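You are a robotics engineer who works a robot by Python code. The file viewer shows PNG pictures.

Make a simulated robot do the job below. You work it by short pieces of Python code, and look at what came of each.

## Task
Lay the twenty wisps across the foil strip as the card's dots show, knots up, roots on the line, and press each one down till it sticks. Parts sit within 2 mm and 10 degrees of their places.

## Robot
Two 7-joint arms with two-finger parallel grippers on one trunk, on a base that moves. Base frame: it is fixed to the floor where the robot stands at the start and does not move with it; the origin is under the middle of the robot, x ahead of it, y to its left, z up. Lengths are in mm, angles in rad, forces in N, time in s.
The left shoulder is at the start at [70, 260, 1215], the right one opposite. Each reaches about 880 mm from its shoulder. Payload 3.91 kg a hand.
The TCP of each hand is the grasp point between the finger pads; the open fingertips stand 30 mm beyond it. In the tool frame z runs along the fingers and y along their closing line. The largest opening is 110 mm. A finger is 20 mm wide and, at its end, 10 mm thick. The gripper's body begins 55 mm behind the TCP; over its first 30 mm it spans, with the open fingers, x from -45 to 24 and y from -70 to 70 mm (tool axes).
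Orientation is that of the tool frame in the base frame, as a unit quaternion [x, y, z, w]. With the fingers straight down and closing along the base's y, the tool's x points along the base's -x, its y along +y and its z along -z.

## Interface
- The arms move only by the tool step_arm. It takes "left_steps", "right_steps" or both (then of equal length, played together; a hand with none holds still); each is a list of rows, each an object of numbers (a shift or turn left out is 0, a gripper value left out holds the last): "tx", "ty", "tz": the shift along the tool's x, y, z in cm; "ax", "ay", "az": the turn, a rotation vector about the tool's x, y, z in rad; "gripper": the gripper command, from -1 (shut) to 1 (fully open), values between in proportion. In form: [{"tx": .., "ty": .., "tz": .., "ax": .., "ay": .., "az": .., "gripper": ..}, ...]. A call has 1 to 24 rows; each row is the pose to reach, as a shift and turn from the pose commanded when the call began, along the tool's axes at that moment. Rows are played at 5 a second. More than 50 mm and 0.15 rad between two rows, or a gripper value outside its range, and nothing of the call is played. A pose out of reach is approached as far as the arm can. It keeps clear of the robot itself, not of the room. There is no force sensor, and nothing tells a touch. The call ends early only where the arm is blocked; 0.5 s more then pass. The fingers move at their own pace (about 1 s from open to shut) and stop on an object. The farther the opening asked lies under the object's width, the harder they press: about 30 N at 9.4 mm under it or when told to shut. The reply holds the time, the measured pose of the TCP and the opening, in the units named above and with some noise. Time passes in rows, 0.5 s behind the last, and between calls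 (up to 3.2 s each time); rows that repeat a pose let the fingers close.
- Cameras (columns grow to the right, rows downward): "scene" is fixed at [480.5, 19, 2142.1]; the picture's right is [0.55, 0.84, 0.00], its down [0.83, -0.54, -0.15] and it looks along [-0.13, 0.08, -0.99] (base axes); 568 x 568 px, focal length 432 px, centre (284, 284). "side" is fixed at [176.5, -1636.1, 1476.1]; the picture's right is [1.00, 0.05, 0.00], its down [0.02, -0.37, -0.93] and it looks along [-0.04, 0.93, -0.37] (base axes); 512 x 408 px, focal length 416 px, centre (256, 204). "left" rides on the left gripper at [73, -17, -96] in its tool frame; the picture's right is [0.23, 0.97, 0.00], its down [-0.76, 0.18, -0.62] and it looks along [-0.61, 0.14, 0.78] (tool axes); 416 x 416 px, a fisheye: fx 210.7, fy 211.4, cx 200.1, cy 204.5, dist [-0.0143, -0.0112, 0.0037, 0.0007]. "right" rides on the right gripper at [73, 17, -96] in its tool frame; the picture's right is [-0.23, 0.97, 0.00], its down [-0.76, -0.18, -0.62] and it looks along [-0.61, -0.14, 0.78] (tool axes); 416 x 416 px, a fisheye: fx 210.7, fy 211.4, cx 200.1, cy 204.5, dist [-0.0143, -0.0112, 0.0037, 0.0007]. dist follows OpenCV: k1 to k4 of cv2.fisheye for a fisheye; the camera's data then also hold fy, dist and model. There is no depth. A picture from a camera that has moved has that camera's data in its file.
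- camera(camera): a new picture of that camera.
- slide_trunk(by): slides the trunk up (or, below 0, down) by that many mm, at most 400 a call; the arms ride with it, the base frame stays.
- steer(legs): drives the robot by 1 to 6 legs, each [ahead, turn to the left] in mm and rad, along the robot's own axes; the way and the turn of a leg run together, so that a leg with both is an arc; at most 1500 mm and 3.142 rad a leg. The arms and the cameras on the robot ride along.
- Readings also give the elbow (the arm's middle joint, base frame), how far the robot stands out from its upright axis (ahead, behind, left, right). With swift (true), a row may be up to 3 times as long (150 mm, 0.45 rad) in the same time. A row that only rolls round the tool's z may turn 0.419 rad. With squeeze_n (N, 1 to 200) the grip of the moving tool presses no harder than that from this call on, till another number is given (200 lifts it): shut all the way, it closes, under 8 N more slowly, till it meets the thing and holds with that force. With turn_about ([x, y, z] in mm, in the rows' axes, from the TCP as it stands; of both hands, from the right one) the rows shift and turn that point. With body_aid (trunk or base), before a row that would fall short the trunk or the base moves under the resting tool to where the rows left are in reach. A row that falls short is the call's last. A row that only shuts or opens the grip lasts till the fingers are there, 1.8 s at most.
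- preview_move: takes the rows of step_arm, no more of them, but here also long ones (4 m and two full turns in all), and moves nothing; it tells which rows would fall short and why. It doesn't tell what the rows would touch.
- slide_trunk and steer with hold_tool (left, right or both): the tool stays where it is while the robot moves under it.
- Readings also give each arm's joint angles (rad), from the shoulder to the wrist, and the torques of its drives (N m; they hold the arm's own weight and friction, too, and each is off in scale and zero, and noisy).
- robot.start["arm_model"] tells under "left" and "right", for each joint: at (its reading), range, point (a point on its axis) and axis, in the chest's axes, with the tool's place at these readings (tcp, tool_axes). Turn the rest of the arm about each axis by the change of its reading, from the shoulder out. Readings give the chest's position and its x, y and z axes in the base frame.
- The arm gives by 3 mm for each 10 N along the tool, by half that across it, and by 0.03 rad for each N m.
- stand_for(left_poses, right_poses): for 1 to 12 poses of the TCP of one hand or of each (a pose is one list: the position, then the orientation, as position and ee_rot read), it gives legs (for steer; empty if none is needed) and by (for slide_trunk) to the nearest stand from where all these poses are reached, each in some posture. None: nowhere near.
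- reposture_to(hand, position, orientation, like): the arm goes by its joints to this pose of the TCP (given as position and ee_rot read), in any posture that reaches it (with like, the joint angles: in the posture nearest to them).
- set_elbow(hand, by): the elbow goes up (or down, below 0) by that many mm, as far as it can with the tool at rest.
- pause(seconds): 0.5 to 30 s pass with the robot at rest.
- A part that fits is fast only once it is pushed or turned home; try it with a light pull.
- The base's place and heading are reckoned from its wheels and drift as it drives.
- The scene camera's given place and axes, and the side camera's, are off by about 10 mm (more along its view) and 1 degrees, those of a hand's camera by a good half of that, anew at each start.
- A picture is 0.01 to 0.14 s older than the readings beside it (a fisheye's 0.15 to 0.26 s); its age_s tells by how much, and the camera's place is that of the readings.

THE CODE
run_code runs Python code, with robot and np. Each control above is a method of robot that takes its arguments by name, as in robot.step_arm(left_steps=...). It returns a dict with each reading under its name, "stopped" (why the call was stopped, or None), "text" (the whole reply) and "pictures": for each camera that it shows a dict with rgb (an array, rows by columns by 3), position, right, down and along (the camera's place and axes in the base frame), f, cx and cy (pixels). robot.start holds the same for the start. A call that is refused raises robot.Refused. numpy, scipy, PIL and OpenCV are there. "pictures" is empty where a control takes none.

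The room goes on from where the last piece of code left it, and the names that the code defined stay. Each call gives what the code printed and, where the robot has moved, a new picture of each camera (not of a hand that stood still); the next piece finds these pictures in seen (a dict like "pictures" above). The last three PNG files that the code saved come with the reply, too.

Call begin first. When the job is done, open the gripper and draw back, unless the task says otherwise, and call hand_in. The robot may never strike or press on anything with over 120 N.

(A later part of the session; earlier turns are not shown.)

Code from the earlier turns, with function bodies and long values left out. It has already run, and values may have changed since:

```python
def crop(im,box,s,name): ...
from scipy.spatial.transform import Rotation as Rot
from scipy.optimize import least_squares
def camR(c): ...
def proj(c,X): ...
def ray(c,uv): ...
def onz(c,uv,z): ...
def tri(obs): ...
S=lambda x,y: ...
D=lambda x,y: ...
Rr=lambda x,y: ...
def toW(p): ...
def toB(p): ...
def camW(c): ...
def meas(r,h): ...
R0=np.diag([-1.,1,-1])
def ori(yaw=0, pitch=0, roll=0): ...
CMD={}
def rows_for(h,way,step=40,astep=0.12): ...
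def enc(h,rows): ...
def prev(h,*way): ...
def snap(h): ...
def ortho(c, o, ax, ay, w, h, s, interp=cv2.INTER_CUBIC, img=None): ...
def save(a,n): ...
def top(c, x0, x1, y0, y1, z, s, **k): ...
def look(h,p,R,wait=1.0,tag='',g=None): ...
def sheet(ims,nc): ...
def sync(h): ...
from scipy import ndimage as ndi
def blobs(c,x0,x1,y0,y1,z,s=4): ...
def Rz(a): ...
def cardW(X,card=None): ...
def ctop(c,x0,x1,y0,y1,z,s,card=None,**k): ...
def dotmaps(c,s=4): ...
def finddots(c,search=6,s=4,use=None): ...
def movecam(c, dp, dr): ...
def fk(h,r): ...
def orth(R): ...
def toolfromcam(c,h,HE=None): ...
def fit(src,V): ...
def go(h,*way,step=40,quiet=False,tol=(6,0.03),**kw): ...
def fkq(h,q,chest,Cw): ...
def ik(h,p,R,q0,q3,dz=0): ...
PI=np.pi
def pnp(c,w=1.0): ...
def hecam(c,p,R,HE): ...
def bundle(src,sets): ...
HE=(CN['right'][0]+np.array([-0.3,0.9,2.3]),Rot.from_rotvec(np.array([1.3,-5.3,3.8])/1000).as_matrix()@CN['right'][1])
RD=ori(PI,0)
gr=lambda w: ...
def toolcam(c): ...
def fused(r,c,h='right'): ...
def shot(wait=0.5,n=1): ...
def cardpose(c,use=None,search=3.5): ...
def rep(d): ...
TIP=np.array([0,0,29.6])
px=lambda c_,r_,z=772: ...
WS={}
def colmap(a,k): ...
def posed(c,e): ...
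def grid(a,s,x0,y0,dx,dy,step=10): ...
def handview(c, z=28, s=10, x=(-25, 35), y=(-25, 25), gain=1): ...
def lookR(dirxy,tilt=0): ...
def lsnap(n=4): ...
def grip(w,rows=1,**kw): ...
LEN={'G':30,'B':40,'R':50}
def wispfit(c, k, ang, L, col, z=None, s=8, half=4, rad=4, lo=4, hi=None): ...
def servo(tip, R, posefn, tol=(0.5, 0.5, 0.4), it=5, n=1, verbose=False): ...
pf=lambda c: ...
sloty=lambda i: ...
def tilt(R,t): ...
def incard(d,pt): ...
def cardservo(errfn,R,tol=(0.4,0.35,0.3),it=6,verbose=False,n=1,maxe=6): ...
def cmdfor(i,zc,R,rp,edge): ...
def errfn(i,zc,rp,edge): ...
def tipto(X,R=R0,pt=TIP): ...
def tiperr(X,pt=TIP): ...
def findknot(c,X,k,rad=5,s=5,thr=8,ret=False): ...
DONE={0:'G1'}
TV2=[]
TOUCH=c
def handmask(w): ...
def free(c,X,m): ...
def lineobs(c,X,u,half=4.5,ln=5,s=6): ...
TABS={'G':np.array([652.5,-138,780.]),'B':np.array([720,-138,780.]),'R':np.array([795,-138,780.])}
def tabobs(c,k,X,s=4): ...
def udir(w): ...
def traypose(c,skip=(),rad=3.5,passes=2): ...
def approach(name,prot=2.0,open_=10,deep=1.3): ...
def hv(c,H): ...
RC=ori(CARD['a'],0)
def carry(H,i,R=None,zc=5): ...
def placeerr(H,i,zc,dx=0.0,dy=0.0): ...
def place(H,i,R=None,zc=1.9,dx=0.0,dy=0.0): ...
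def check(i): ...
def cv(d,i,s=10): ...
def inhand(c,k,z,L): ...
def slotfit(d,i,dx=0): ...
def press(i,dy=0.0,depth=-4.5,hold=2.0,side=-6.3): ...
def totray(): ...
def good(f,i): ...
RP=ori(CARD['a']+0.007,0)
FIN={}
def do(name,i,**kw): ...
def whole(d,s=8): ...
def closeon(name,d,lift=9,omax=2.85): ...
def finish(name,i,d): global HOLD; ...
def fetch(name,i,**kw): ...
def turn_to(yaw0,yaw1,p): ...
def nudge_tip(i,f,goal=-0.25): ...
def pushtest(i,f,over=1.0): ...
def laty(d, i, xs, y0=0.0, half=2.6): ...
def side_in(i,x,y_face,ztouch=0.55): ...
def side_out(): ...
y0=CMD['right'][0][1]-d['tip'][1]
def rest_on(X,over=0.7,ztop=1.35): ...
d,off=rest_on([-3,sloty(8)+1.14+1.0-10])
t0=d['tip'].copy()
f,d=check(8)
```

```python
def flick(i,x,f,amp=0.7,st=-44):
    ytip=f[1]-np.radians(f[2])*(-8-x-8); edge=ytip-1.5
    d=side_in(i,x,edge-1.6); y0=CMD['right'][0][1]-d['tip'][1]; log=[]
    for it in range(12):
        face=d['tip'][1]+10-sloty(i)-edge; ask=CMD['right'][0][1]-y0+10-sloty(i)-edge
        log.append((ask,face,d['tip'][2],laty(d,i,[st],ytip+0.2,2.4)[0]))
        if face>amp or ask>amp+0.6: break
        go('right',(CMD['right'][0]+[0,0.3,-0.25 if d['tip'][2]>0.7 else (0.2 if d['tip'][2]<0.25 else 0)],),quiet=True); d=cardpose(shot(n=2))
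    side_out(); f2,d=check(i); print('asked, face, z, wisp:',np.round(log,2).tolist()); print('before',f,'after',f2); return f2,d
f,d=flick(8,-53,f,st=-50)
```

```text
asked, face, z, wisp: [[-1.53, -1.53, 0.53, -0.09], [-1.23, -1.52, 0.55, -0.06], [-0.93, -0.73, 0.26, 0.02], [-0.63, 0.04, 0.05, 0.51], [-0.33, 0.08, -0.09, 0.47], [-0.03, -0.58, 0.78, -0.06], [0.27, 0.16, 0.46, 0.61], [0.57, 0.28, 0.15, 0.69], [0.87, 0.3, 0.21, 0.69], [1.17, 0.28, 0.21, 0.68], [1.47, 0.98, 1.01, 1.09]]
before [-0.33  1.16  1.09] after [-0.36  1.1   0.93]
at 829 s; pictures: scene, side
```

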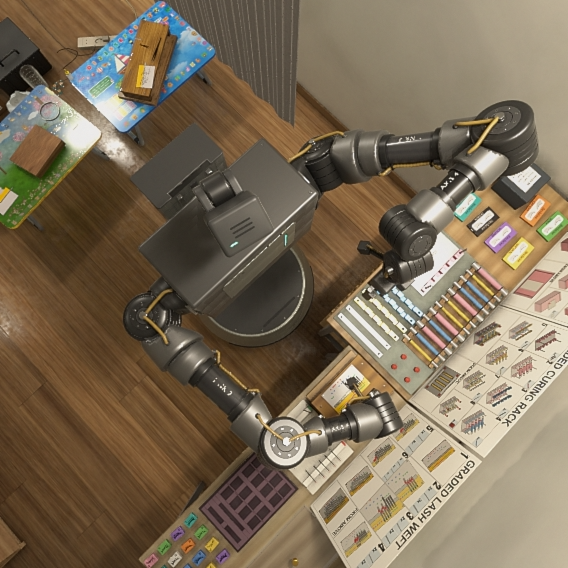

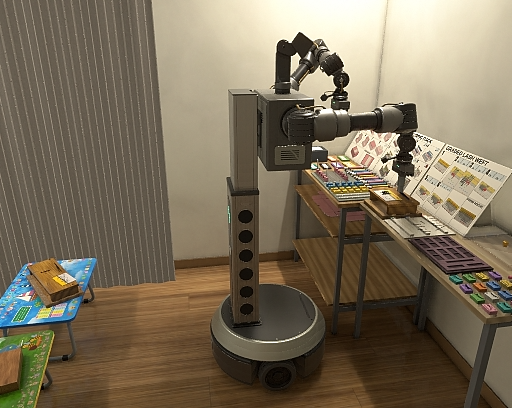

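```python
FIN[8]=f
d=do('B3',9)
f,d=flick(9,-48,FIN[9],amp=0.6,st=-41)
save(whole(d),'a.png')
```

```text
B3 approach err [ 0.22 -0.15  0.27] (5, 21) sd [0.14 0.09 0.12] open 9.9
B3 open 2.5 2.5 knot in tool [-1.11  0.   26.41] protrusion 2.30 line [0.08 0.   0.08 0.08 0.08 0.17]
slot 9 servo [-0.37 -0.23  0.45] at release [-0.47 -0.31  0.51] open 7.1 -> dx,dy,deg [ 0.21  0.08 -0.67]
press 9 first touch [-17.15  -6.71   1.22] pressed z 0.51 torque 19.97 16.49 -> dx,dy,deg [ 0.16  0.11 -0.66]
asked, face, z, wisp: [[-1.71, -1.71, 0.29, 0.5], [-1.41, -1.63, 0.15, 0.66], [-1.11, -1.65, 0.16, 0.68], [-0.81, -0.85, 0.28, 0.21], [-0.51, -0.66, 0.69, 0.45], [-0.21, -1.34, 0.44, 0.66], [0.09, -0.17, 1.15, 0.74], [0.39, -0.19, 1.12, 0.42], [0.69, 0.13, 1.0, 0.63], [0.99, 0.09, 1.03, 0.71], [1.29, 1.7, 0.94, 1.6]]
before [ 0.16  0.11 -0.66] after [ 0.14  0.13 -0.6 ]
at 883 s; pictures: scene, right, side, a.png
```

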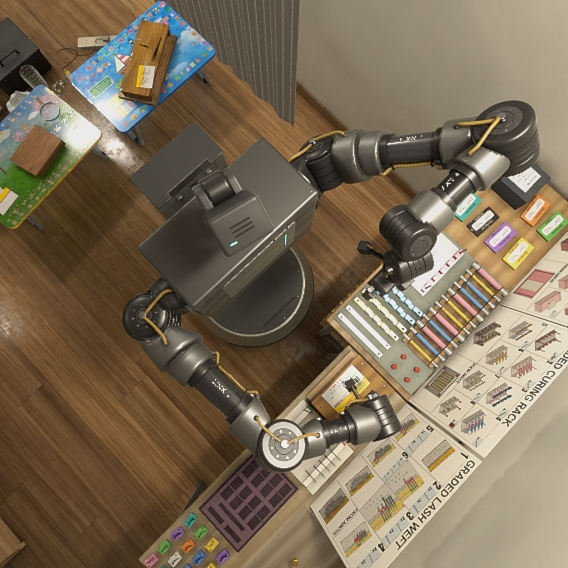

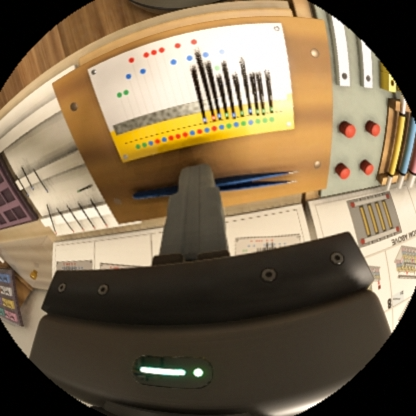

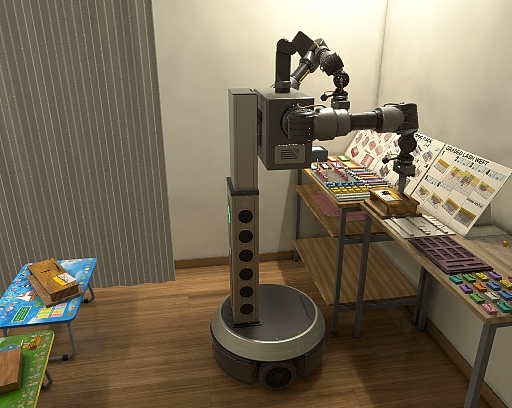

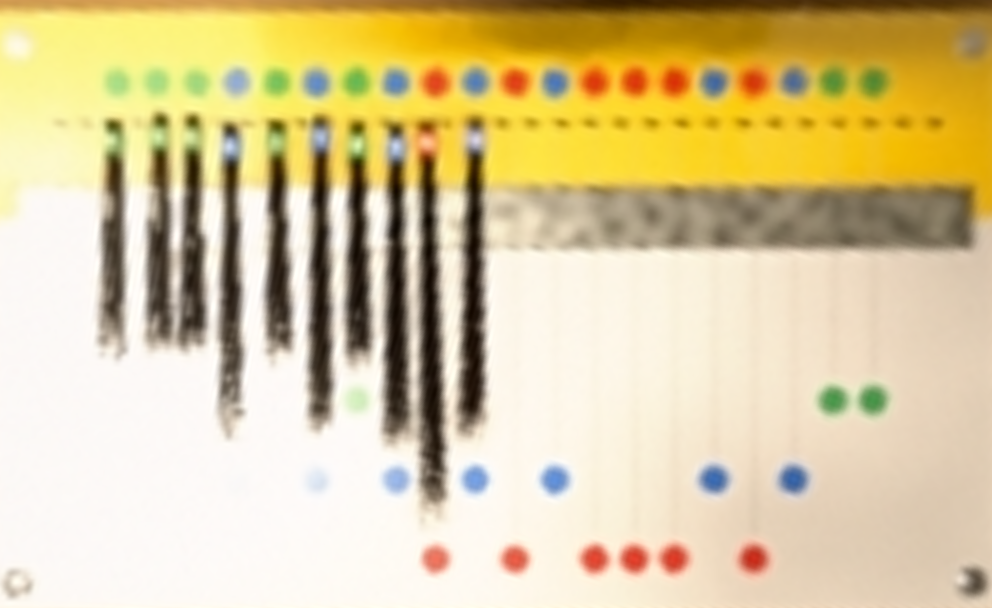

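```python
d=do('R1',10); d=do('B4',11); save(whole(d),'a.png')
```

```text
R1 approach err [ 0.26 -0.28  0.21] (9, 28) sd [0.11 0.11 0.21] open 10.0
R1 open 2.6 2.6 knot in tool [-5.47  0.   26.34] protrusion 2.35 line [-0.08 -0.08 -0.08 -0.08 -0.08 -0.17  0.   -0.17]
slot 10 servo [-0.15 -0.3   0.27] at release [-0.29 -0.43  0.46] open 7.1 -> dx,dy,deg [ 0.11  0.35 -0.11]
press 10 first touch [-17.59  -7.17   1.45] pressed z 0.81 torque 21.65 17.33 -> dx,dy,deg [0.03 0.57 0.38]
B4 approach err [ 0.86  0.05 -0.39] (6, 16) sd [0.15 0.1  0.15] open 10.1
B4 open 2.7 2.8 knot in tool [-5.    0.   26.81] protrusion 1.89 line [ 0.   -0.17 -0.08  0.   -0.08]
slot 11 servo [-0.24  0.09  0.27] at release [-0.37  0.04  0.46] open 7.5 -> dx,dy,deg [ 0.41 -0.   -0.14]
press 11 first touch [-17.3   -6.84   1.16] pressed z 0.47 torque 20.11 16.63 -> dx,dy,deg [ 0.36  0.02 -0.01]
at 954 s; pictures: scene, right, side, a.png
```

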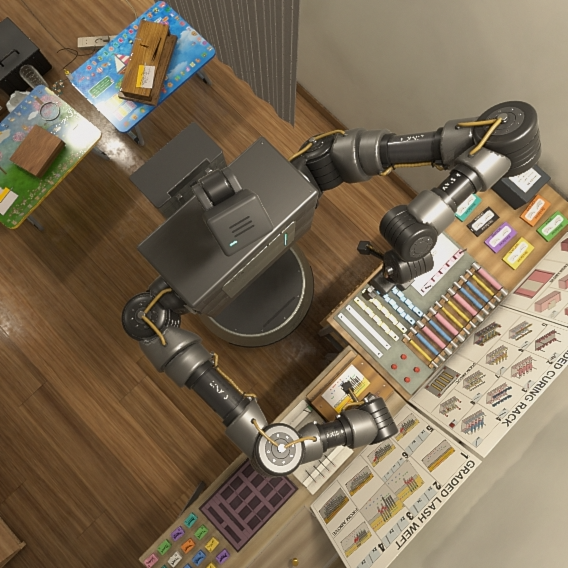

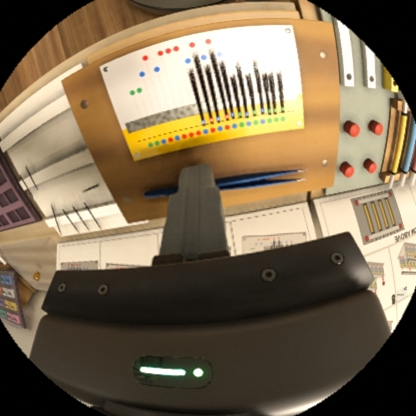

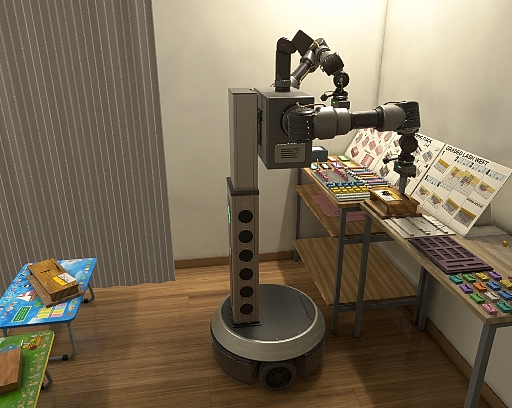

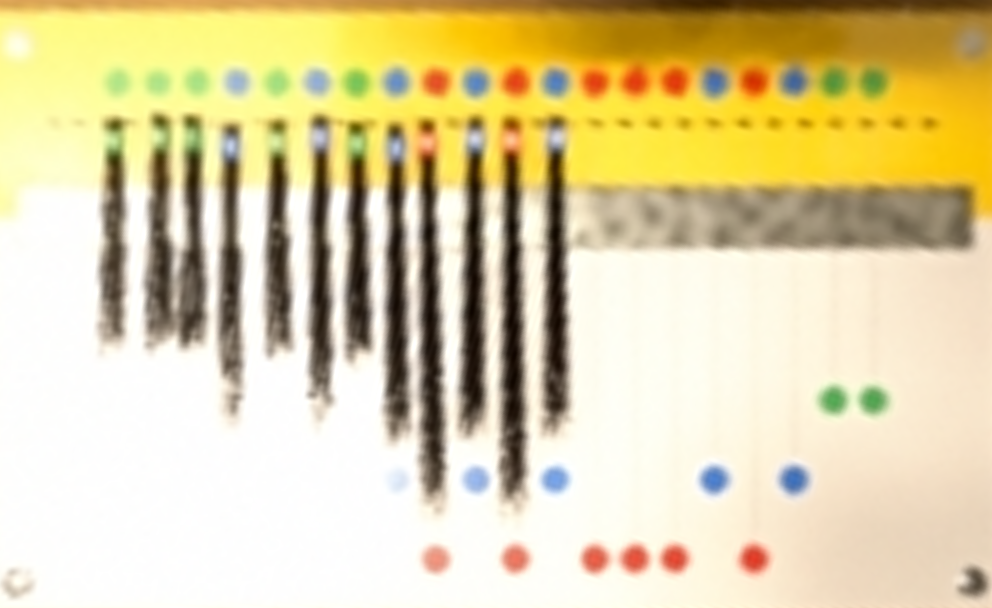

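```python
d=do('R2',12); d=do('R3',13); d=do('R4',14); save(whole(d),'a.png')
```

```text
R2 approach err [ 0.01 -0.5  -0.04] (6, 20) sd [0.11 0.12 0.22] open 9.9
R2 open 2.7 2.7 knot in tool [-5.65  0.   26.48] protrusion 2.22 line [-0.17 -0.08 -0.08 -0.25 -0.25 -0.33 -0.17 -0.33]
slot 12 servo [0.39 0.17 0.26] at release [0.23 0.1  0.43] open 7.6 -> dx,dy,deg [-0.49 -0.09 -0.03]
press 12 first touch [-18.17  -6.49   1.08] pressed z 0.45 torque 21.04 17.07 -> dx,dy,deg [-0.79  0.05  0.02]
R3 approach err [0.12 0.38 0.31] (5, 16) sd [0.11 0.11 0.21] open 10.0
R3 open 2.7 2.7 knot in tool [-5.96  0.   27.15] protrusion 1.55 line [ 0.08 -0.08 -0.08 -0.08 -0.08 -0.17 -0.08 -0.17]
slot 13 servo [ 0.39 -0.3  -0.31] at release [ 0.23 -0.23  0.29] open 7.6 -> dx,dy,deg [-0.4   0.29 -0.05]
press 13 first touch [-16.89  -7.29   1.27] pressed z 0.84 torque 20.45 18.5 -> dx,dy,deg [-0.39  0.25 -0.16]
R4 approach err [-0.17  0.03 -0.29] (4, 13) sd [0.11 0.13 0.24] open 10.0
R4 open 2.7 2.7 knot in tool [-5.4   0.   26.61] protrusion 2.09 line [-0.17 -0.08  0.   -0.08 -0.08 -0.17  0.08  0.  ]
slot 14 servo [ 0.41  0.12 -0.33] at release [ 0.25  0.08 -0.22] open 7.2 -> dx,dy,deg [-0.04 -0.07  0.1 ]
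press 14 first touch [-16.14  -7.08   1.47] pressed z 0.54 torque 21.95 15.34 -> dx,dy,deg [ 0.04 -0.15  0.04]
at 1072 s; pictures: scene, right, side, a.png
```

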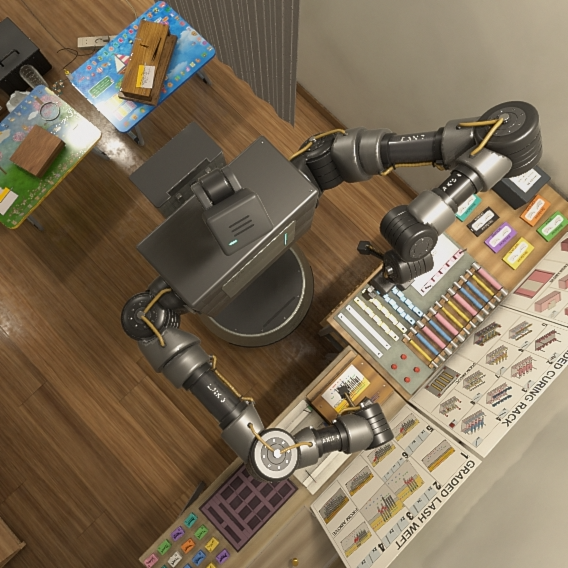

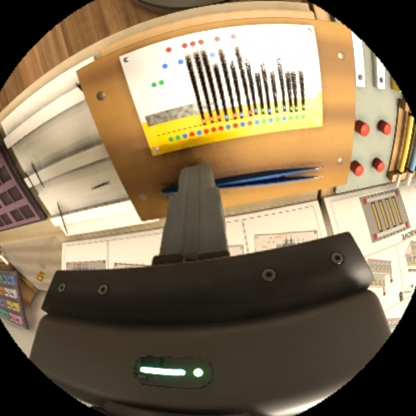

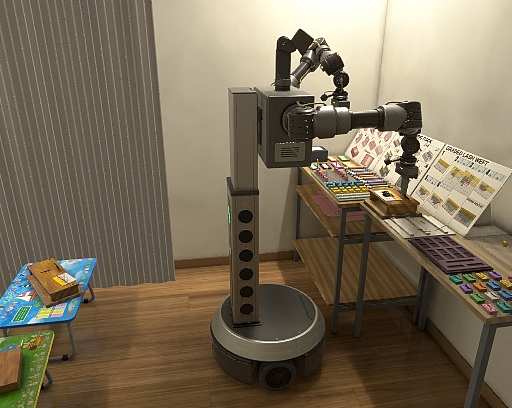

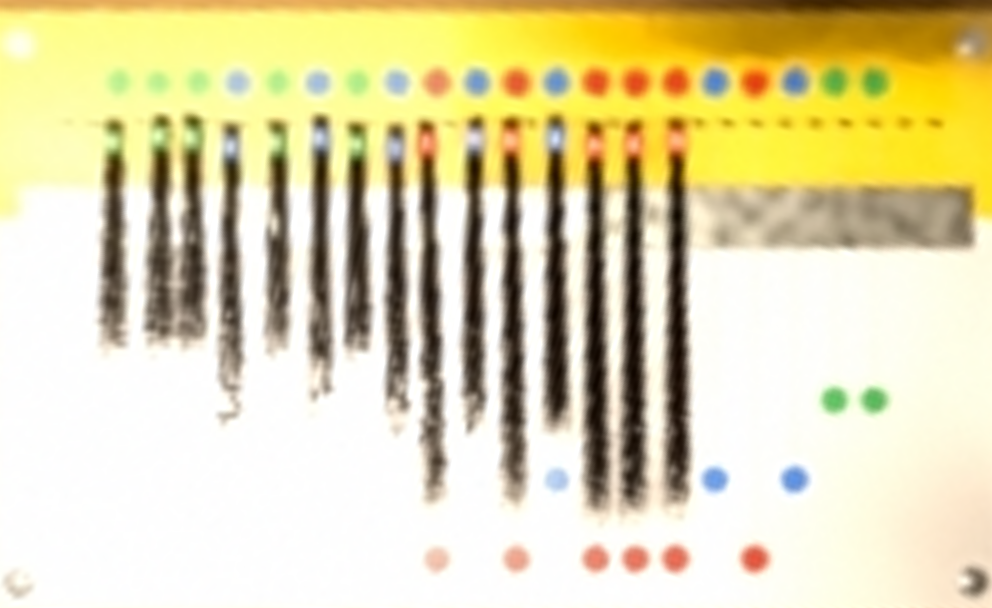

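```python
d=do('B5',15); save(whole(d),'a.png')
totray(); go('right',([790,-230,890],R0,gr(10)),quiet=True)
RV=[]
for p in([810,-215,845],[830,-290,845],[795,-325,845],[835,-245,840]):
    go('right',(p,),quiet=True); RV.append(traypose(shot(0.7,n=3),skip=['R5'])); print(RV[-1]['n'],RV[-1]['sd'])
w=WS['R5']; m=handmask(10)
def dir3(a,s): return np.array([np.cos(a)*np.cos(s),np.sin(a)*np.cos(s),np.sin(s)])
q=np.r_[w['k'],-0.06,0.42]
for ps in range(2):
    KO=[];LO=[]; u=dir3(q[3],q[4])
    for c in RV:
        if free(c,q[:3]+np.array([[3,3,0],[-3,-3,0],[3,-3,0],[-3,3,0]]),m):
            Y=findknot(c,q[:3],'R',rad=3.5,thr=10)
            if Y is not None: KO.append((c,proj(c,Y)[0]))
        for s_ in range(7,42,5):
            X=q[:3]-u*s_-[0,0,0.4]
            if free(c,X+np.array([[3,4,0],[-3,-4,0],[3,-4,0],[-3,4,0]]),m):
                Y=lineobs(c,X,u,half=6)
                if Y is not None: LO.append((c,ray(c,proj(c,Y))[0]))
    def f(q):
        u=dir3(q[3],q[4]); r_=[(proj(c,q[:3])[0]-uv)/0.3 for c,uv in KO]
        for c,dv in LO:
            n=np.cross(u,dv); r_.append([(q[:3]-[0,0,0.4]-c['position'])@n/np.linalg.norm(n)/0.25])
        return np.concatenate(r_)
    s=least_squares(f,q,loss='soft_l1'); q=s.x
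print(len(KO),len(LO),q[:3],q[3:]*1000,np.abs(s.fun).mean(),'underside at ridge edge',q[2]-1.0-np.tan(q[4])*(q[0]-787.5),'tip z',q[2]-1-47.3*np.sin(q[4]))
Q5=q
```

```text
B5 approach err [-0.83 -0.02 -0.34] (3, 8) sd [0.3  0.13 0.31] open 10.0
B5 open 2.3 2.3 knot in tool [ 8.27  0.   26.91] protrusion 1.81 line [ 0.   -0.08 -0.08 -0.08 -0.17 -0.33 -0.17 -0.17 -0.25]
slot 15 servo [0.21 0.11 0.38] at release [0.03 0.01 0.5 ] open 6.6 -> dx,dy,deg [-0.03 -0.18  0.03]
press 15 first touch [-16.87  -6.85   1.11] pressed z 0.35 torque 18.99 16.46 -> dx,dy,deg [-0.15 -0.15  0.21]
(4, 7) [0.16 0.22 0.3 ]
(3, 7) [0.18 0.19 0.4 ]
(3, 7) [0.22 0.17 0.47]
(3, 7) [0.15 0.21 0.33]
4 0 [ 810.18 -273.01  789.1 ] [3161.14 -438.36] 0.4872493085748531 underside at ridge edge 798.7290119882013 tip z 808.1721733178232
at 1118 s; pictures: scene, right, side, a.png
```

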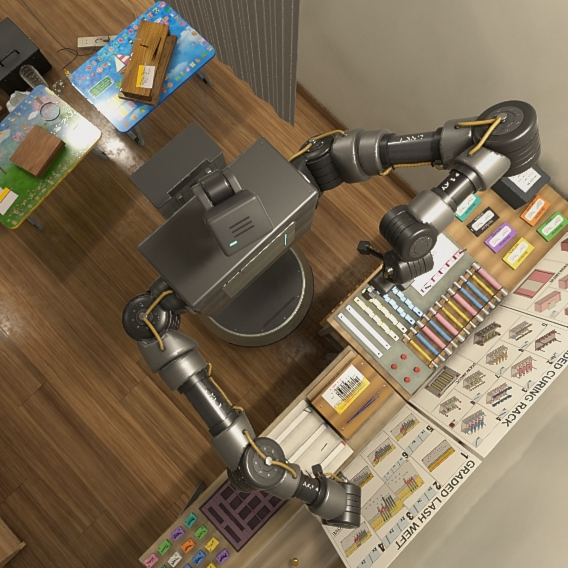

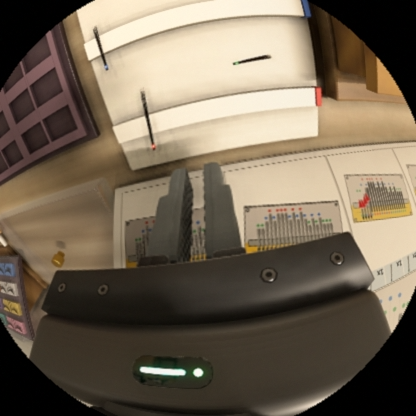

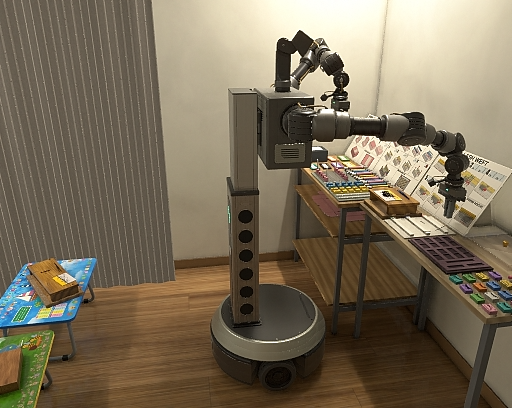

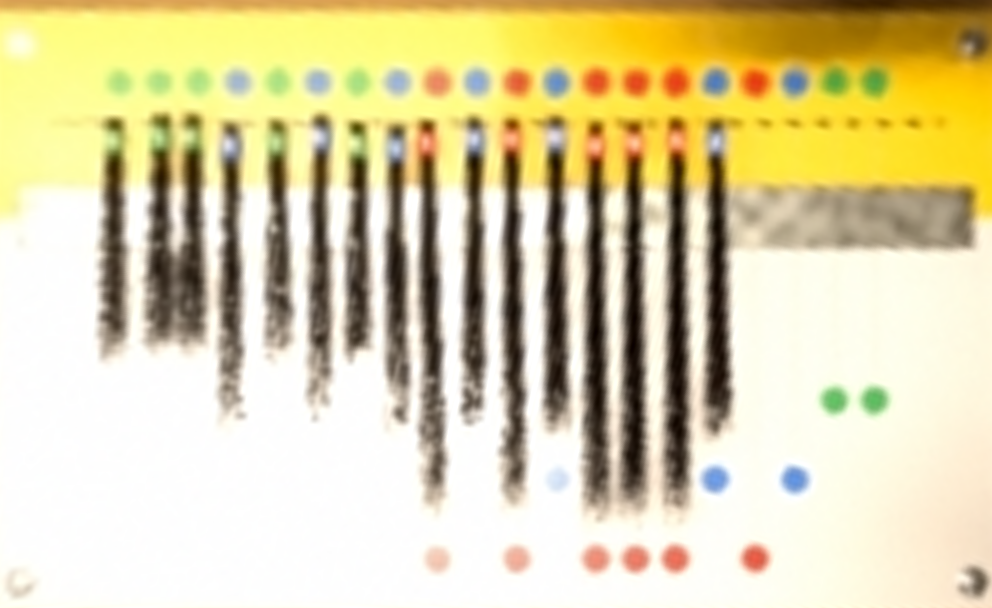

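```python
q=np.r_[Q5[:3],0.02,0.438]
for ps in range(2):
    KO=[];LO=[]; u=dir3(q[3],q[4])
    for c in RV:
        if free(c,q[:3]+np.array([[3,3,0],[-3,-3,0],[3,-3,0],[-3,3,0]]),m):
            Y=findknot(c,q[:3],'R',rad=3.5,thr=10)
            if Y is not None: KO.append((c,proj(c,Y)[0]))
        for s_ in range(7,42,5):
            X=q[:3]-u*s_-[0,0,0.4]
            if free(c,X+np.array([[3,4,0],[-3,-4,0],[3,-4,0],[-3,4,0]]),m):
                Y=lineobs(c,X,u,half=6)
                if Y is not None: LO.append((c,ray(c,proj(c,Y))[0]))
    def f(q):
        u=dir3(q[3],q[4]); r_=[(proj(c,q[:3])[0]-uv)/0.3 for c,uv in KO]
        for c,dv in LO:
            n=np.cross(u,dv); r_.append([(q[:3]-[0,0,0.4]-c['position'])@n/np.linalg.norm(n)/0.25])
        return np.concatenate(r_)
    s=least_squares(f,q,loss='soft_l1',x_scale=[1,1,1,.02,.02],bounds=([800,-280,780,-.3,.2],[820,-265,800,.3,.6])); q=s.x
print(len(KO),len(LO),q[:3],q[3:]*1000,np.abs(s.fun).mean(),'underside at ridge edge',q[2]-1.0-np.tan(q[4])*(q[0]-787.5),'tip z',q[2]-1-47.3*np.sin(q[4]))
Q5=q; WS['R5']['k']=q[:3].copy()
R5=ori(q[3],q[4]); kt5=np.array([-3.0,0,29.6-2.3-0.95]); P5=q[:3]-R5@kt5
print(P5,'finger near edge',P5+R5@[10,0,29.6],'camera',P5+R5@HE[0],'body far corner',P5+R5@[-45,0,-55])
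prev('right',(P5+[0,0,40],R5),(P5,R5))
```

```text
4 28 [ 810.04 -272.99  789.43] [ 19.75 438.29] 0.2797396929955915 underside at ridge edge 777.8645635388812 tip z 768.3555408150405
[ 796.14 -273.26  812.02] finger near edge [ 799.65 -273.19  780.97] camera [ 690.22 -257.45  866.01] body far corner [ 813.55 -272.92  880.91]
every row is in reach
at 1118 s; pictures: scene, side
```

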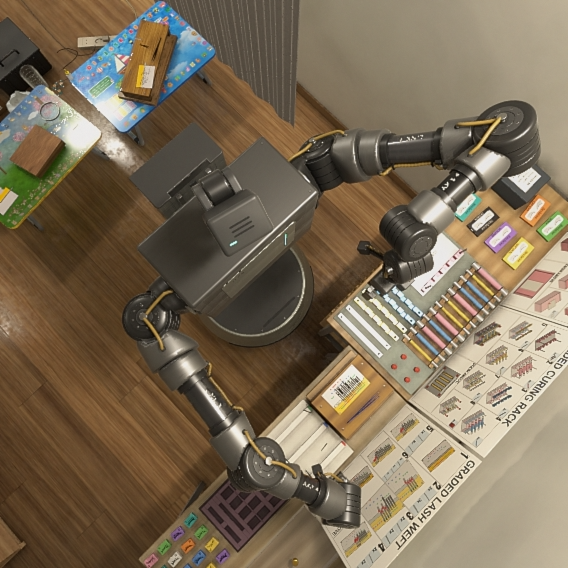

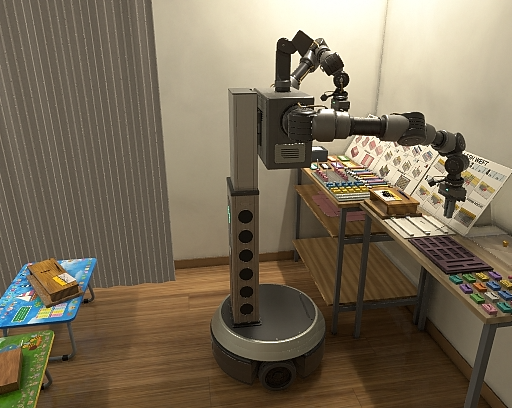

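```python
import inspect
WS['R5']['ang']=Q5[3]; WS['R5']['slope']=Q5[4]
def udir(w): return dir3(w['ang'],w.get('slope',0.0))
def traypose(c,skip=(),rad=3.5,passes=2):
    m=handmask(c['r']['right_opening']); x=np.zeros(6); p0=(c['pm']*1.0+(c['fk']-[0,0,0.7])*1.0)/2-c['pm']; x[:3]=p0; cc=posed(c,x)
    for ps in range(passes):
        KP=[];LP=[]
        for n,w in WS.items():
            if not w['on'] or n in skip: continue
            if free(cc,w['k']+np.array([[4,3,0],[-4,3,0],[4,-3,0],[-4,-3,0]]),m):
                Y=findknot(cc,w['k'],n[0],rad=rad if ps==0 else 2,thr=12)
                if Y is not None: KP.append((w['k'],proj(cc,Y)[0],0.3))
            u=udir(w); v=np.array([u[1],-u[0],0]); v/=np.linalg.norm(v)
            for s_ in np.arange(7,LEN[n[0]]-8,7):
                X=w['k']-u*s_-[0,0,0.4]
                if not free(cc,X+np.array([a*u+b*v for a in(-3,3) for b in(-4,4)]),m): continue
                Y=lineobs(cc,X,u,half=6 if ps==0 else 4.5)
                if Y is not None: LP.append((X,v,proj(cc,Y)[0]))
        for k,X in TABS.items():
            if free(cc,X+np.array([[9,4,0],[-9,4,0],[9,-4,0],[-9,-4,0]]),m):
                Y=tabobs(cc,k,X)
                if Y is not None: KP.append((X,proj(cc,Y)[0],0.5))
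        def f(x):
            q=posed(c,x); d=[]
            if KP: d.append(((proj(q,np.array([k[0] for k in KP]))-np.array([k[1] for k in KP]))/np.array([k[2] for k in KP])[:,None]).ravel())
            if LP:
                X=np.array([l[0] for l in LP]); Y=onz(q,np.array([l[2] for l in LP]),X[:,2]); d.append(((Y-X)*np.array([l[1] for l in LP])).sum(1)/0.25)
            d=np.concatenate(d) if d else np.zeros(0)
            return np.r_[d/(1+d**2/3)**.38,(x[:3]-p0)/[1.0,1.0,0.8],x[3:]/1.5]
        s=least_squares(f,x); x=s.x; cc=posed(c,x)
    d=cc; d['p']=c['pm']+x[:3]; d['R']=Rot.from_rotvec(x[3:]/1000).as_matrix()@c['Rm']; d['n']=(len(KP),len(LP)); d['tip']=d['p']+d['R']@TIP
    d['rms']=np.median(np.abs(s.fun[:-6])) if len(s.fun)>6 else 9; d['sd']=np.sqrt(np.diag(np.linalg.inv(s.jac.T@s.jac)))[:3]; return d
go('right',([800,-260,865],),(P5-R5[:,2]*35,R5),step=25,quiet=True)
go('right',(P5-R5[:,2]*7,R5),step=7,quiet=True)
T5=P5+R5@TIP
d=servo(T5-R5[:,2]*6,R5,traypose,tol=(0.8,0.6,0.8),verbose=True,n=2)
go('right',(CMD['right'][0]+T5-d['tip'],),step=2.5,quiet=True)
d=servo(T5,R5,traypose,tol=(0.5,0.5,0.45),verbose=True,n=2); print(d['sd'],d['R'].T@(WS['R5']['k']-d['p']))
save(handview(d,z=26.7,gain=1.5,x=(-15,55),y=(-15,15)),'a.png')
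```

```text
e [ 1.07  0.08 -0.74] (3, 10)
  e [0.89 0.43 0.55] (3, 10)
  e [-0.2  -0.38  0.99] (3, 10)
  e [-0.4  -0.16  0.02] (3, 10)
  e [-0.61 -0.76 -0.48] (3, 10)
  e [ 0.61  0.89 -0.1 ] (3, 10)
  e [-0.26  0.35  0.37] (3, 10)
[0.22 0.12 0.23] [-2.92  0.36 25.9 ]
at 1128 s; pictures: scene, right, side, a.png
```

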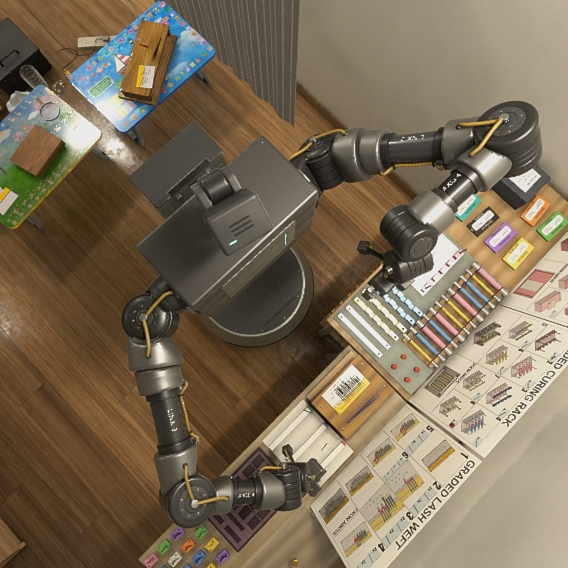

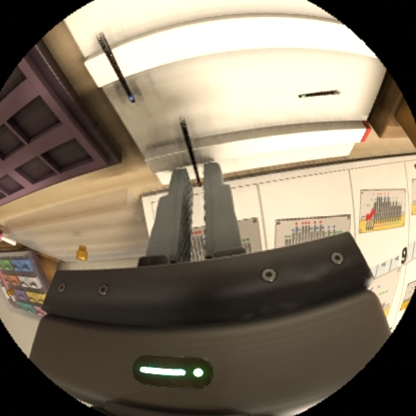

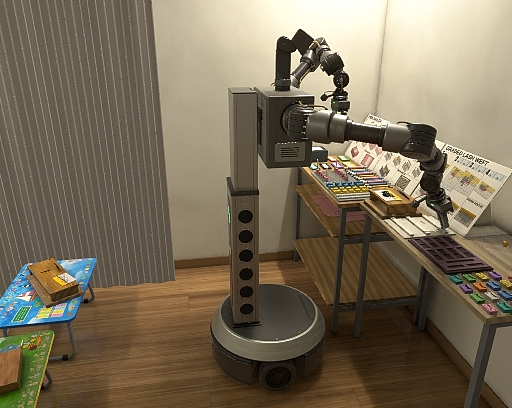

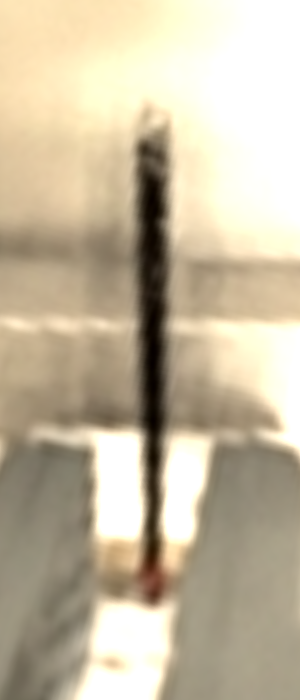

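```python
HOLD=closeon('R5',d); HOLD['app']=d; ln=HOLD['line']; print(ln[:,2])
save(sheet([handview(c,z=26.7,gain=1.5,x=(-15,55),y=(-15,15)) for c in(d,HOLD['pre'],HOLD['post'])],3),'b.png')
if len(ln)<3 or np.abs(ln[:,1]).max()>0.8 or np.median(ln[:,2])<2.0: raise RuntimeError('bad hold')
HOLD['k']=(HOLD['k']+np.array([-2.92,0,25.9]))/2
carry(HOLD,16,RP); f=place(HOLD,16,RP,dx=-0.1,dy=0.05)
if good(f,16): f,d=press(16,dy=f[1],side=-6.8); DONE[16]='R5'; FIN[16]=f
else: d=HOLD['after']
save(whole(d),'a.png')
```

```text
R5 open 2.5 2.5 knot in tool [-2.47  0.   26.67] protrusion -7.63 line [0.17 0.08 0.08 0.17 0.08 0.25 0.25 0.25 0.17]
[2.5  2.33 2.33 2.5  2.67 3.   3.33 3.   3.17]
slot 16 servo [-0.43 -0.07 -0.17] at release [-0.54 -0.14  0.01] open 7.2 -> dx,dy,deg [0.35 0.1  0.31]
press 16 first touch [-16.87  -6.02   1.36] pressed z 0.77 torque 19.16 15.33 -> dx,dy,deg [0.1  0.11 0.39]
at 1157 s; pictures: scene, right, side, b.png, a.png
```

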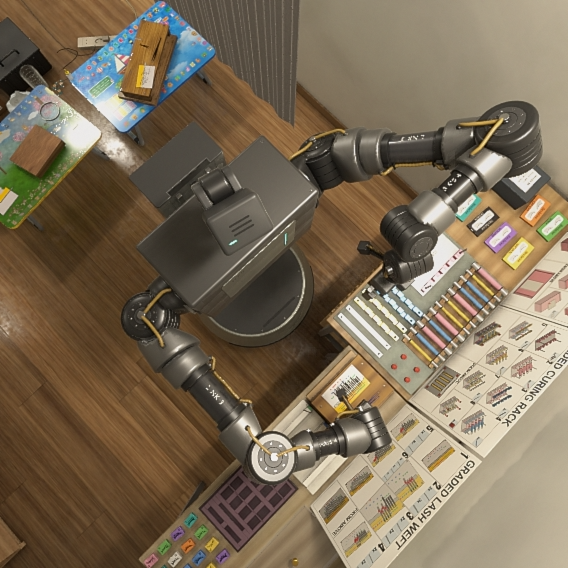

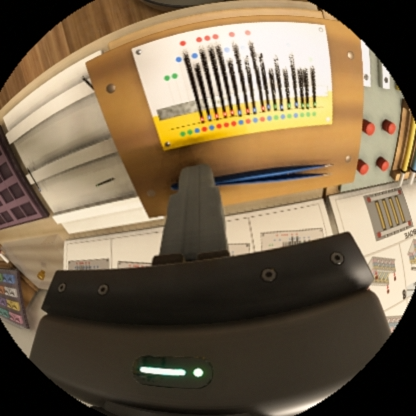

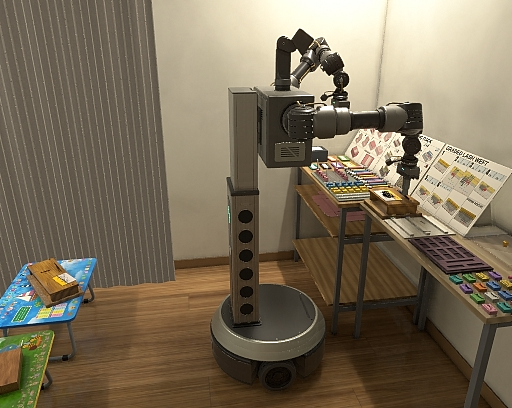

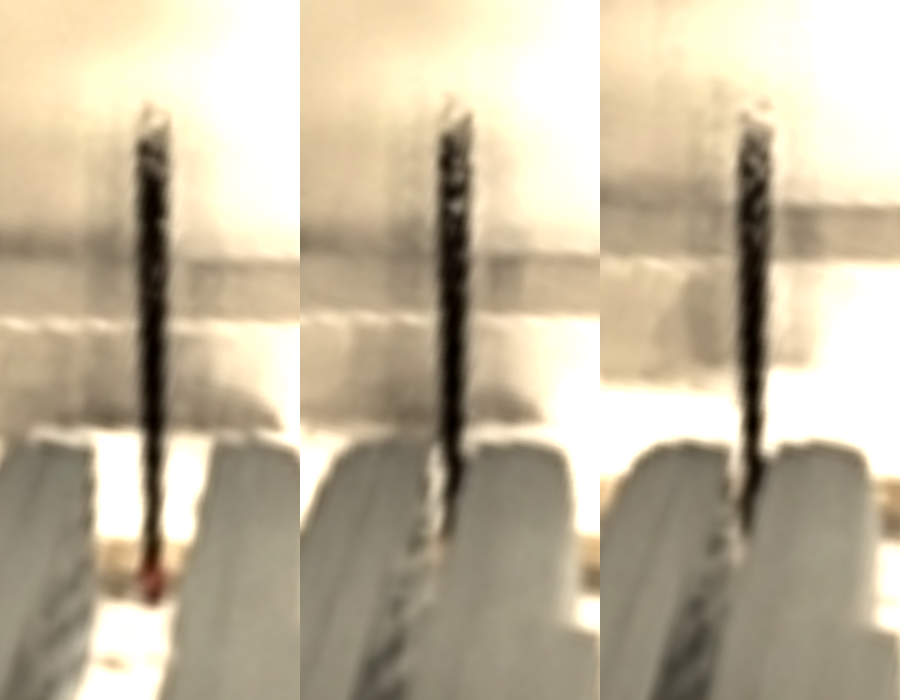

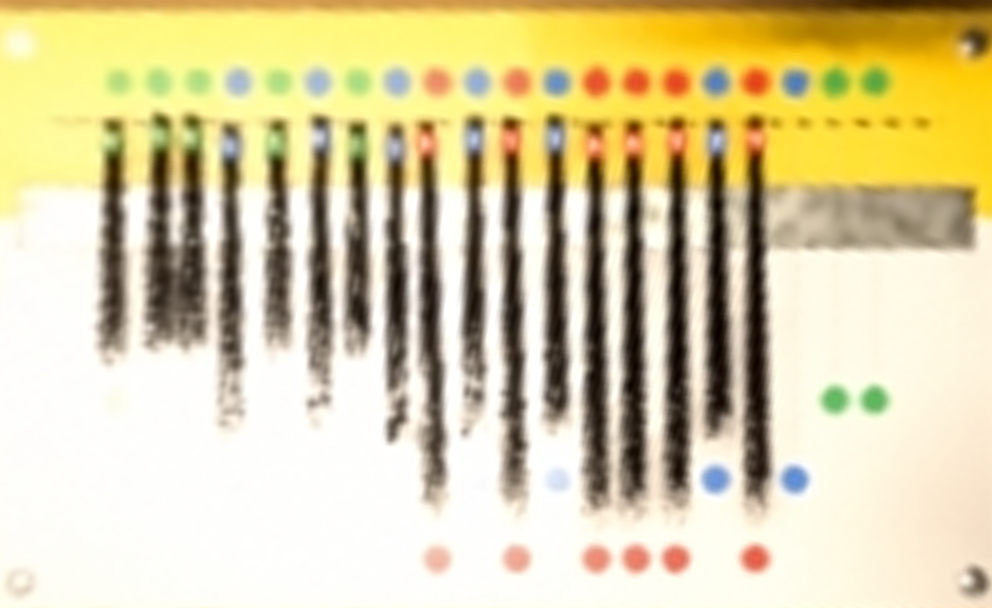

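```python
d=do('B6',17); save(whole(d),'a.png')
totray(); go('right',([720,-190,890],R0,-1.0),quiet=True); go('right',([700,-175,840],),quiet=True)
d=traypose(shot(n=3)); print(d['n'],d['sd'],wispfit(d,WS['G0']['k'],WS['G0']['ang'],30,'G'))
save(grid(top(d,620,700,-190,-110,778.5,9),9,-110,700,-1,-1),'b.png')
```

```text
B6 approach err [-0.06  0.16 -0.16] (3, 5) sd [0.33 0.16 0.34] open 9.9
B6 open 2.7 2.7 knot in tool [-1.53  0.   26.72] protrusion 1.98 line [-0.08  0.    0.08  0.17  0.    0.25]
slot 17 servo [ 0.12 -0.28  0.36] at release [-0.02 -0.36 -0.42] open 7.1 -> dx,dy,deg [-0.78  0.29 -0.31]
press 17 first touch [-17.57  -5.65   1.43] pressed z 0.93 torque 21.39 17.61 -> dx,dy,deg [-0.8   0.4   0.04]
(4, 3) [0.26 0.18 0.59] (array([ 664.32, -144.36,  779.  ]), np.float64(0.41924593551641687), np.float64(0.18751936646740847), np.float64(1.0))
at 1192 s; pictures: scene, right, side, a.png, b.png
```

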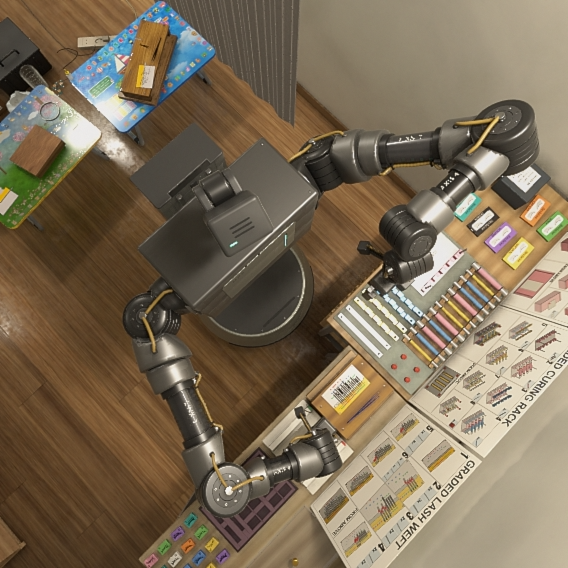

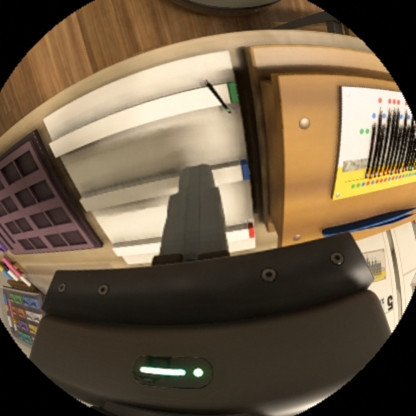

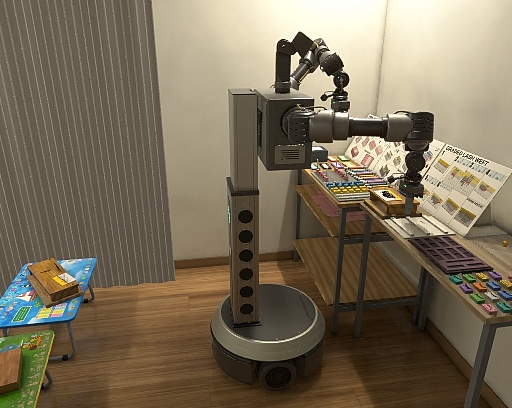

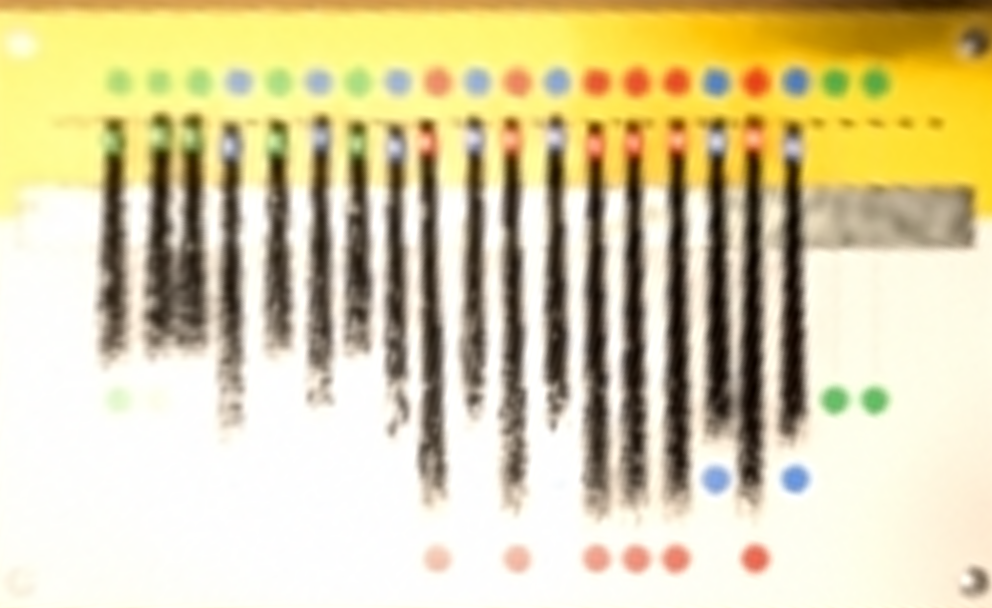

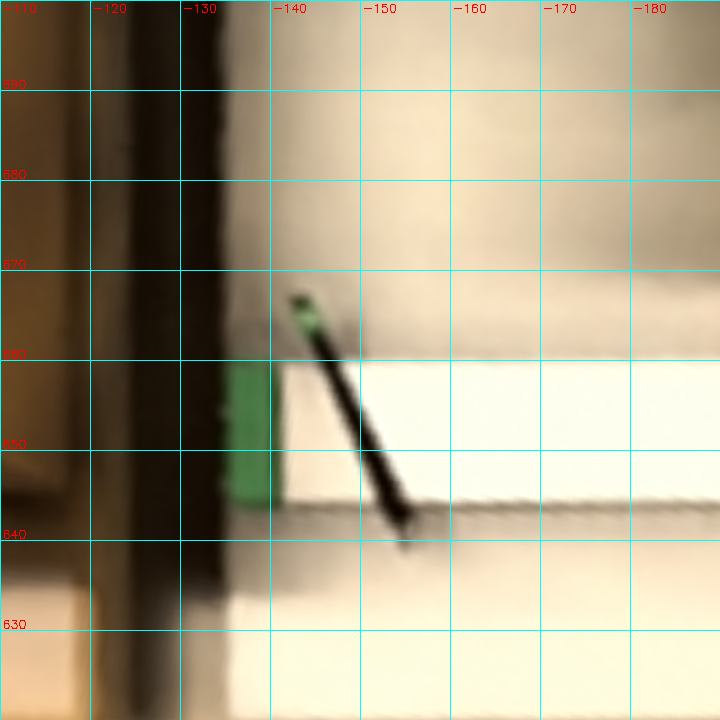

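```python
turn_to(0,PI,np.array([680,-190,850.]))
T=np.array([632.6,-171.5,781.5])
go('right',(T+[0,0,29.6+10],RD),step=20,quiet=True); go('right',(T+[0,0,29.6],),step=5,quiet=True)
d=servo(T,RD,traypose,tol=(0.6,0.8,1.0),verbose=True); print(d['sd'])
go('right',(CMD['right'][0]+[0,0,775.8-d['tip'][2]],),step=2.5,quiet=True)
d=traypose(shot(n=2)); print(d['tip'],d['p']-d['cmd'][0])
if d['tip'][2]>777.3: raise RuntimeError('on the ridge?')
w=WS['G0']; pf=lambda c:traypose(c,skip=['G0']); ims=[top(d,625,685,-185,-130,778.5,6)]
for it in range(10):
    go('right',(CMD['right'][0]+[0,(3.5,2,2,1.5)[it] if it<4 else 0.8,0],),step=0.8,quiet=True)
    d=pf(shot(n=2)); res=wispfit(d,w['k'],w['ang']*0.8,30,'G',hi=16)
    print(d['tip'],res)
    if res is None: break
    w['k'],w['ang']=res[0],res[1]
    if w['ang']<0.05: break
ims.append(top(d,625,685,-185,-130,778.5,6))
go('right',(CMD['right'][0]+[0,-4,0],),(CMD['right'][0]+[0,-6,20],),step=4,quiet=True)
d=pf(shot(n=3)); res=wispfit(d,w['k'],w['ang'],30,'G'); print(res); ims.append(top(d,625,685,-185,-130,778.5,6)); save(sheet(ims,3),'a.png')
```

```text
e [-1.09 -2.08  1.09] (3, 2)
  e [ 0.19 -0.12  0.19] (3, 3)
[0.25 0.27 0.61]
[ 631.88 -172.11  776.65] [ 0.33  1.3  -0.33]
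[ 632.16 -168.91  777.19] (array([ 663.98, -144.05,  779.  ]), np.float64(0.4096640603389071), np.float64(0.468767758322528), np.float64(1.0))
[ 631.87 -167.17  776.78] (array([ 664.14, -144.1 ,  779.  ]), np.float64(0.3792829284546955), np.float64(0.6324919161422138), np.float64(1.0))
[ 632.31 -165.3   777.89] (array([ 664.86, -144.45,  779.  ]), np.float64(0.2974720870097892), np.float64(0.5561256545806504), np.float64(1.0))
[ 632.13 -163.47  776.22] (array([ 665.45, -145.19,  779.  ]), np.float64(0.22376194365519303), np.float64(0.29449424447657463), np.float64(1.0))
[ 631.05 -163.52  776.25] (array([ 665.59, -145.16,  779.  ]), np.float64(0.21855329457647146), np.float64(0.4141115478835355), np.float64(1.0))
[ 631.07 -162.04  775.89] (array([ 665.84, -145.6 ,  779.  ]), np.float64(0.16674379068599848), np.float64(0.22072949717129658), np.float64(1.0))
[ 631.25 -160.64  775.92] (array([ 666.28, -146.15,  779.  ]), np.float64(0.09532447210635317), np.float64(0.1419680076246754), np.float64(1.0))
[ 631.49 -160.64  776.95] (array([ 666.34, -146.14,  779.  ]), np.float64(0.09182746987789137), np.float64(0.18245043391846408), np.float64(1.0))
[ 631.56 -159.22  776.93] (array([ 666.28, -146.8 ,  779.  ]), np.float64(0.02744605843170772), np.float64(0.07679885720554516), np.float64(1.0))
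(array([ 666.59, -146.81,  779.  ]), np.float64(0.02115978188768515), np.float64(0.15715985955971568), np.float64(1.0))
at 1217 s; pictures: scene, right, side, a.png
```

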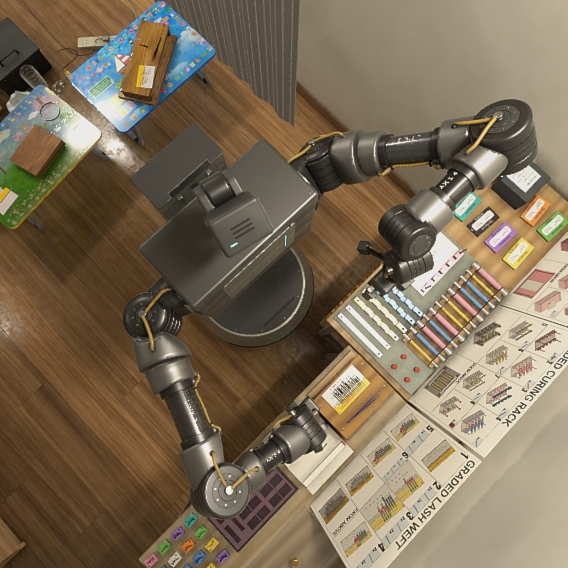

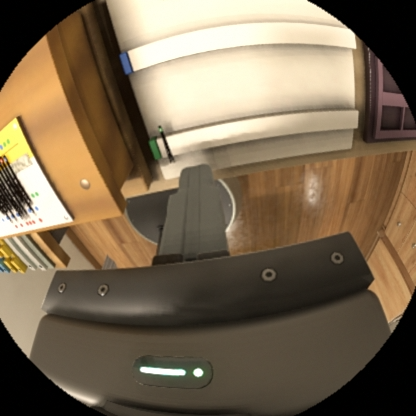

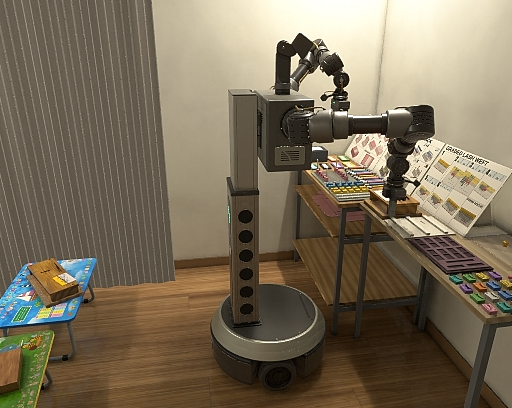

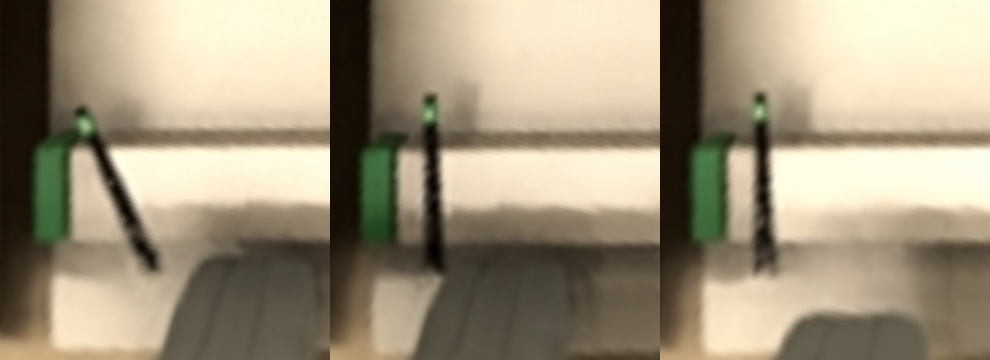

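```python
ZF=768.1
def edgeobs(c,x,y0=-305,half=5,ln=8,s=6):
    a=top(c,x-ln/2,x+ln/2,y0-half,y0+half,ZF,s).astype(float)[...,2].mean(0)
    g=-np.gradient(ndi.gaussian_filter1d(a,0.4*s)); n=int(1.2*s); j=g[n:-n].argmax()+n
    if g[j]*s<12 or j in(n,len(g)-n-1): return None
    ww=np.clip(g[j-n:j+n+1]-0.4*g[j],0,None); return np.array([x,y0+half-(j-n+(ww*np.arange(2*n+1)).sum()/ww.sum()+.5)/s,ZF])
XS=[630,636,678,686,694,745,755,765,775]
onflags={n:w['on'] for n,w in WS.items()}; g0=dict(WS['G0'])
for n,w in WS.items(): w['on']=n not in('G0','G1')
REF=[traypose(c) for c in [TOUCH]+TV2]
for n,w in WS.items(): w['on']=onflags[n]
for c in REF:
    m=handmask(c['r']['right_opening'])
    print(c['position'],[None if (not free(c,np.array([[x,-305+b,ZF] for b in(-6,6)]),m)) or (Y:=edgeobs(c,x)) is None else round(float(Y[1]),2) for x in XS])
save(sheet([top(c,610,840,-345,-285,ZF,3.5) for c in REF],5),'a.png')
```

```text
[ 580.19 -159.39  901.73] [-308.06, -308.07, -308.05, -307.78, -307.77, None, None, None, None]
[ 647.27 -181.19  942.98] [-307.9, -307.88, -307.94, -308.06, -307.93, -308.08, -307.75, -307.55, -307.7]
[ 687.09 -237.75  943.13] [-308.03, -308.02, -308.01, -307.96, -307.89, -308.0, -308.0, -308.17, -308.07]
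[ 732.78 -184.17  942.87] [None, None, -307.74, -307.78, -307.66, -307.62, -307.63, -307.75, -307.8]
[ 767.49 -234.11  941.86] [None, None, None, None, None, -307.7, -307.74, -307.78, -307.74]
at 1217 s; pictures: a.png
```

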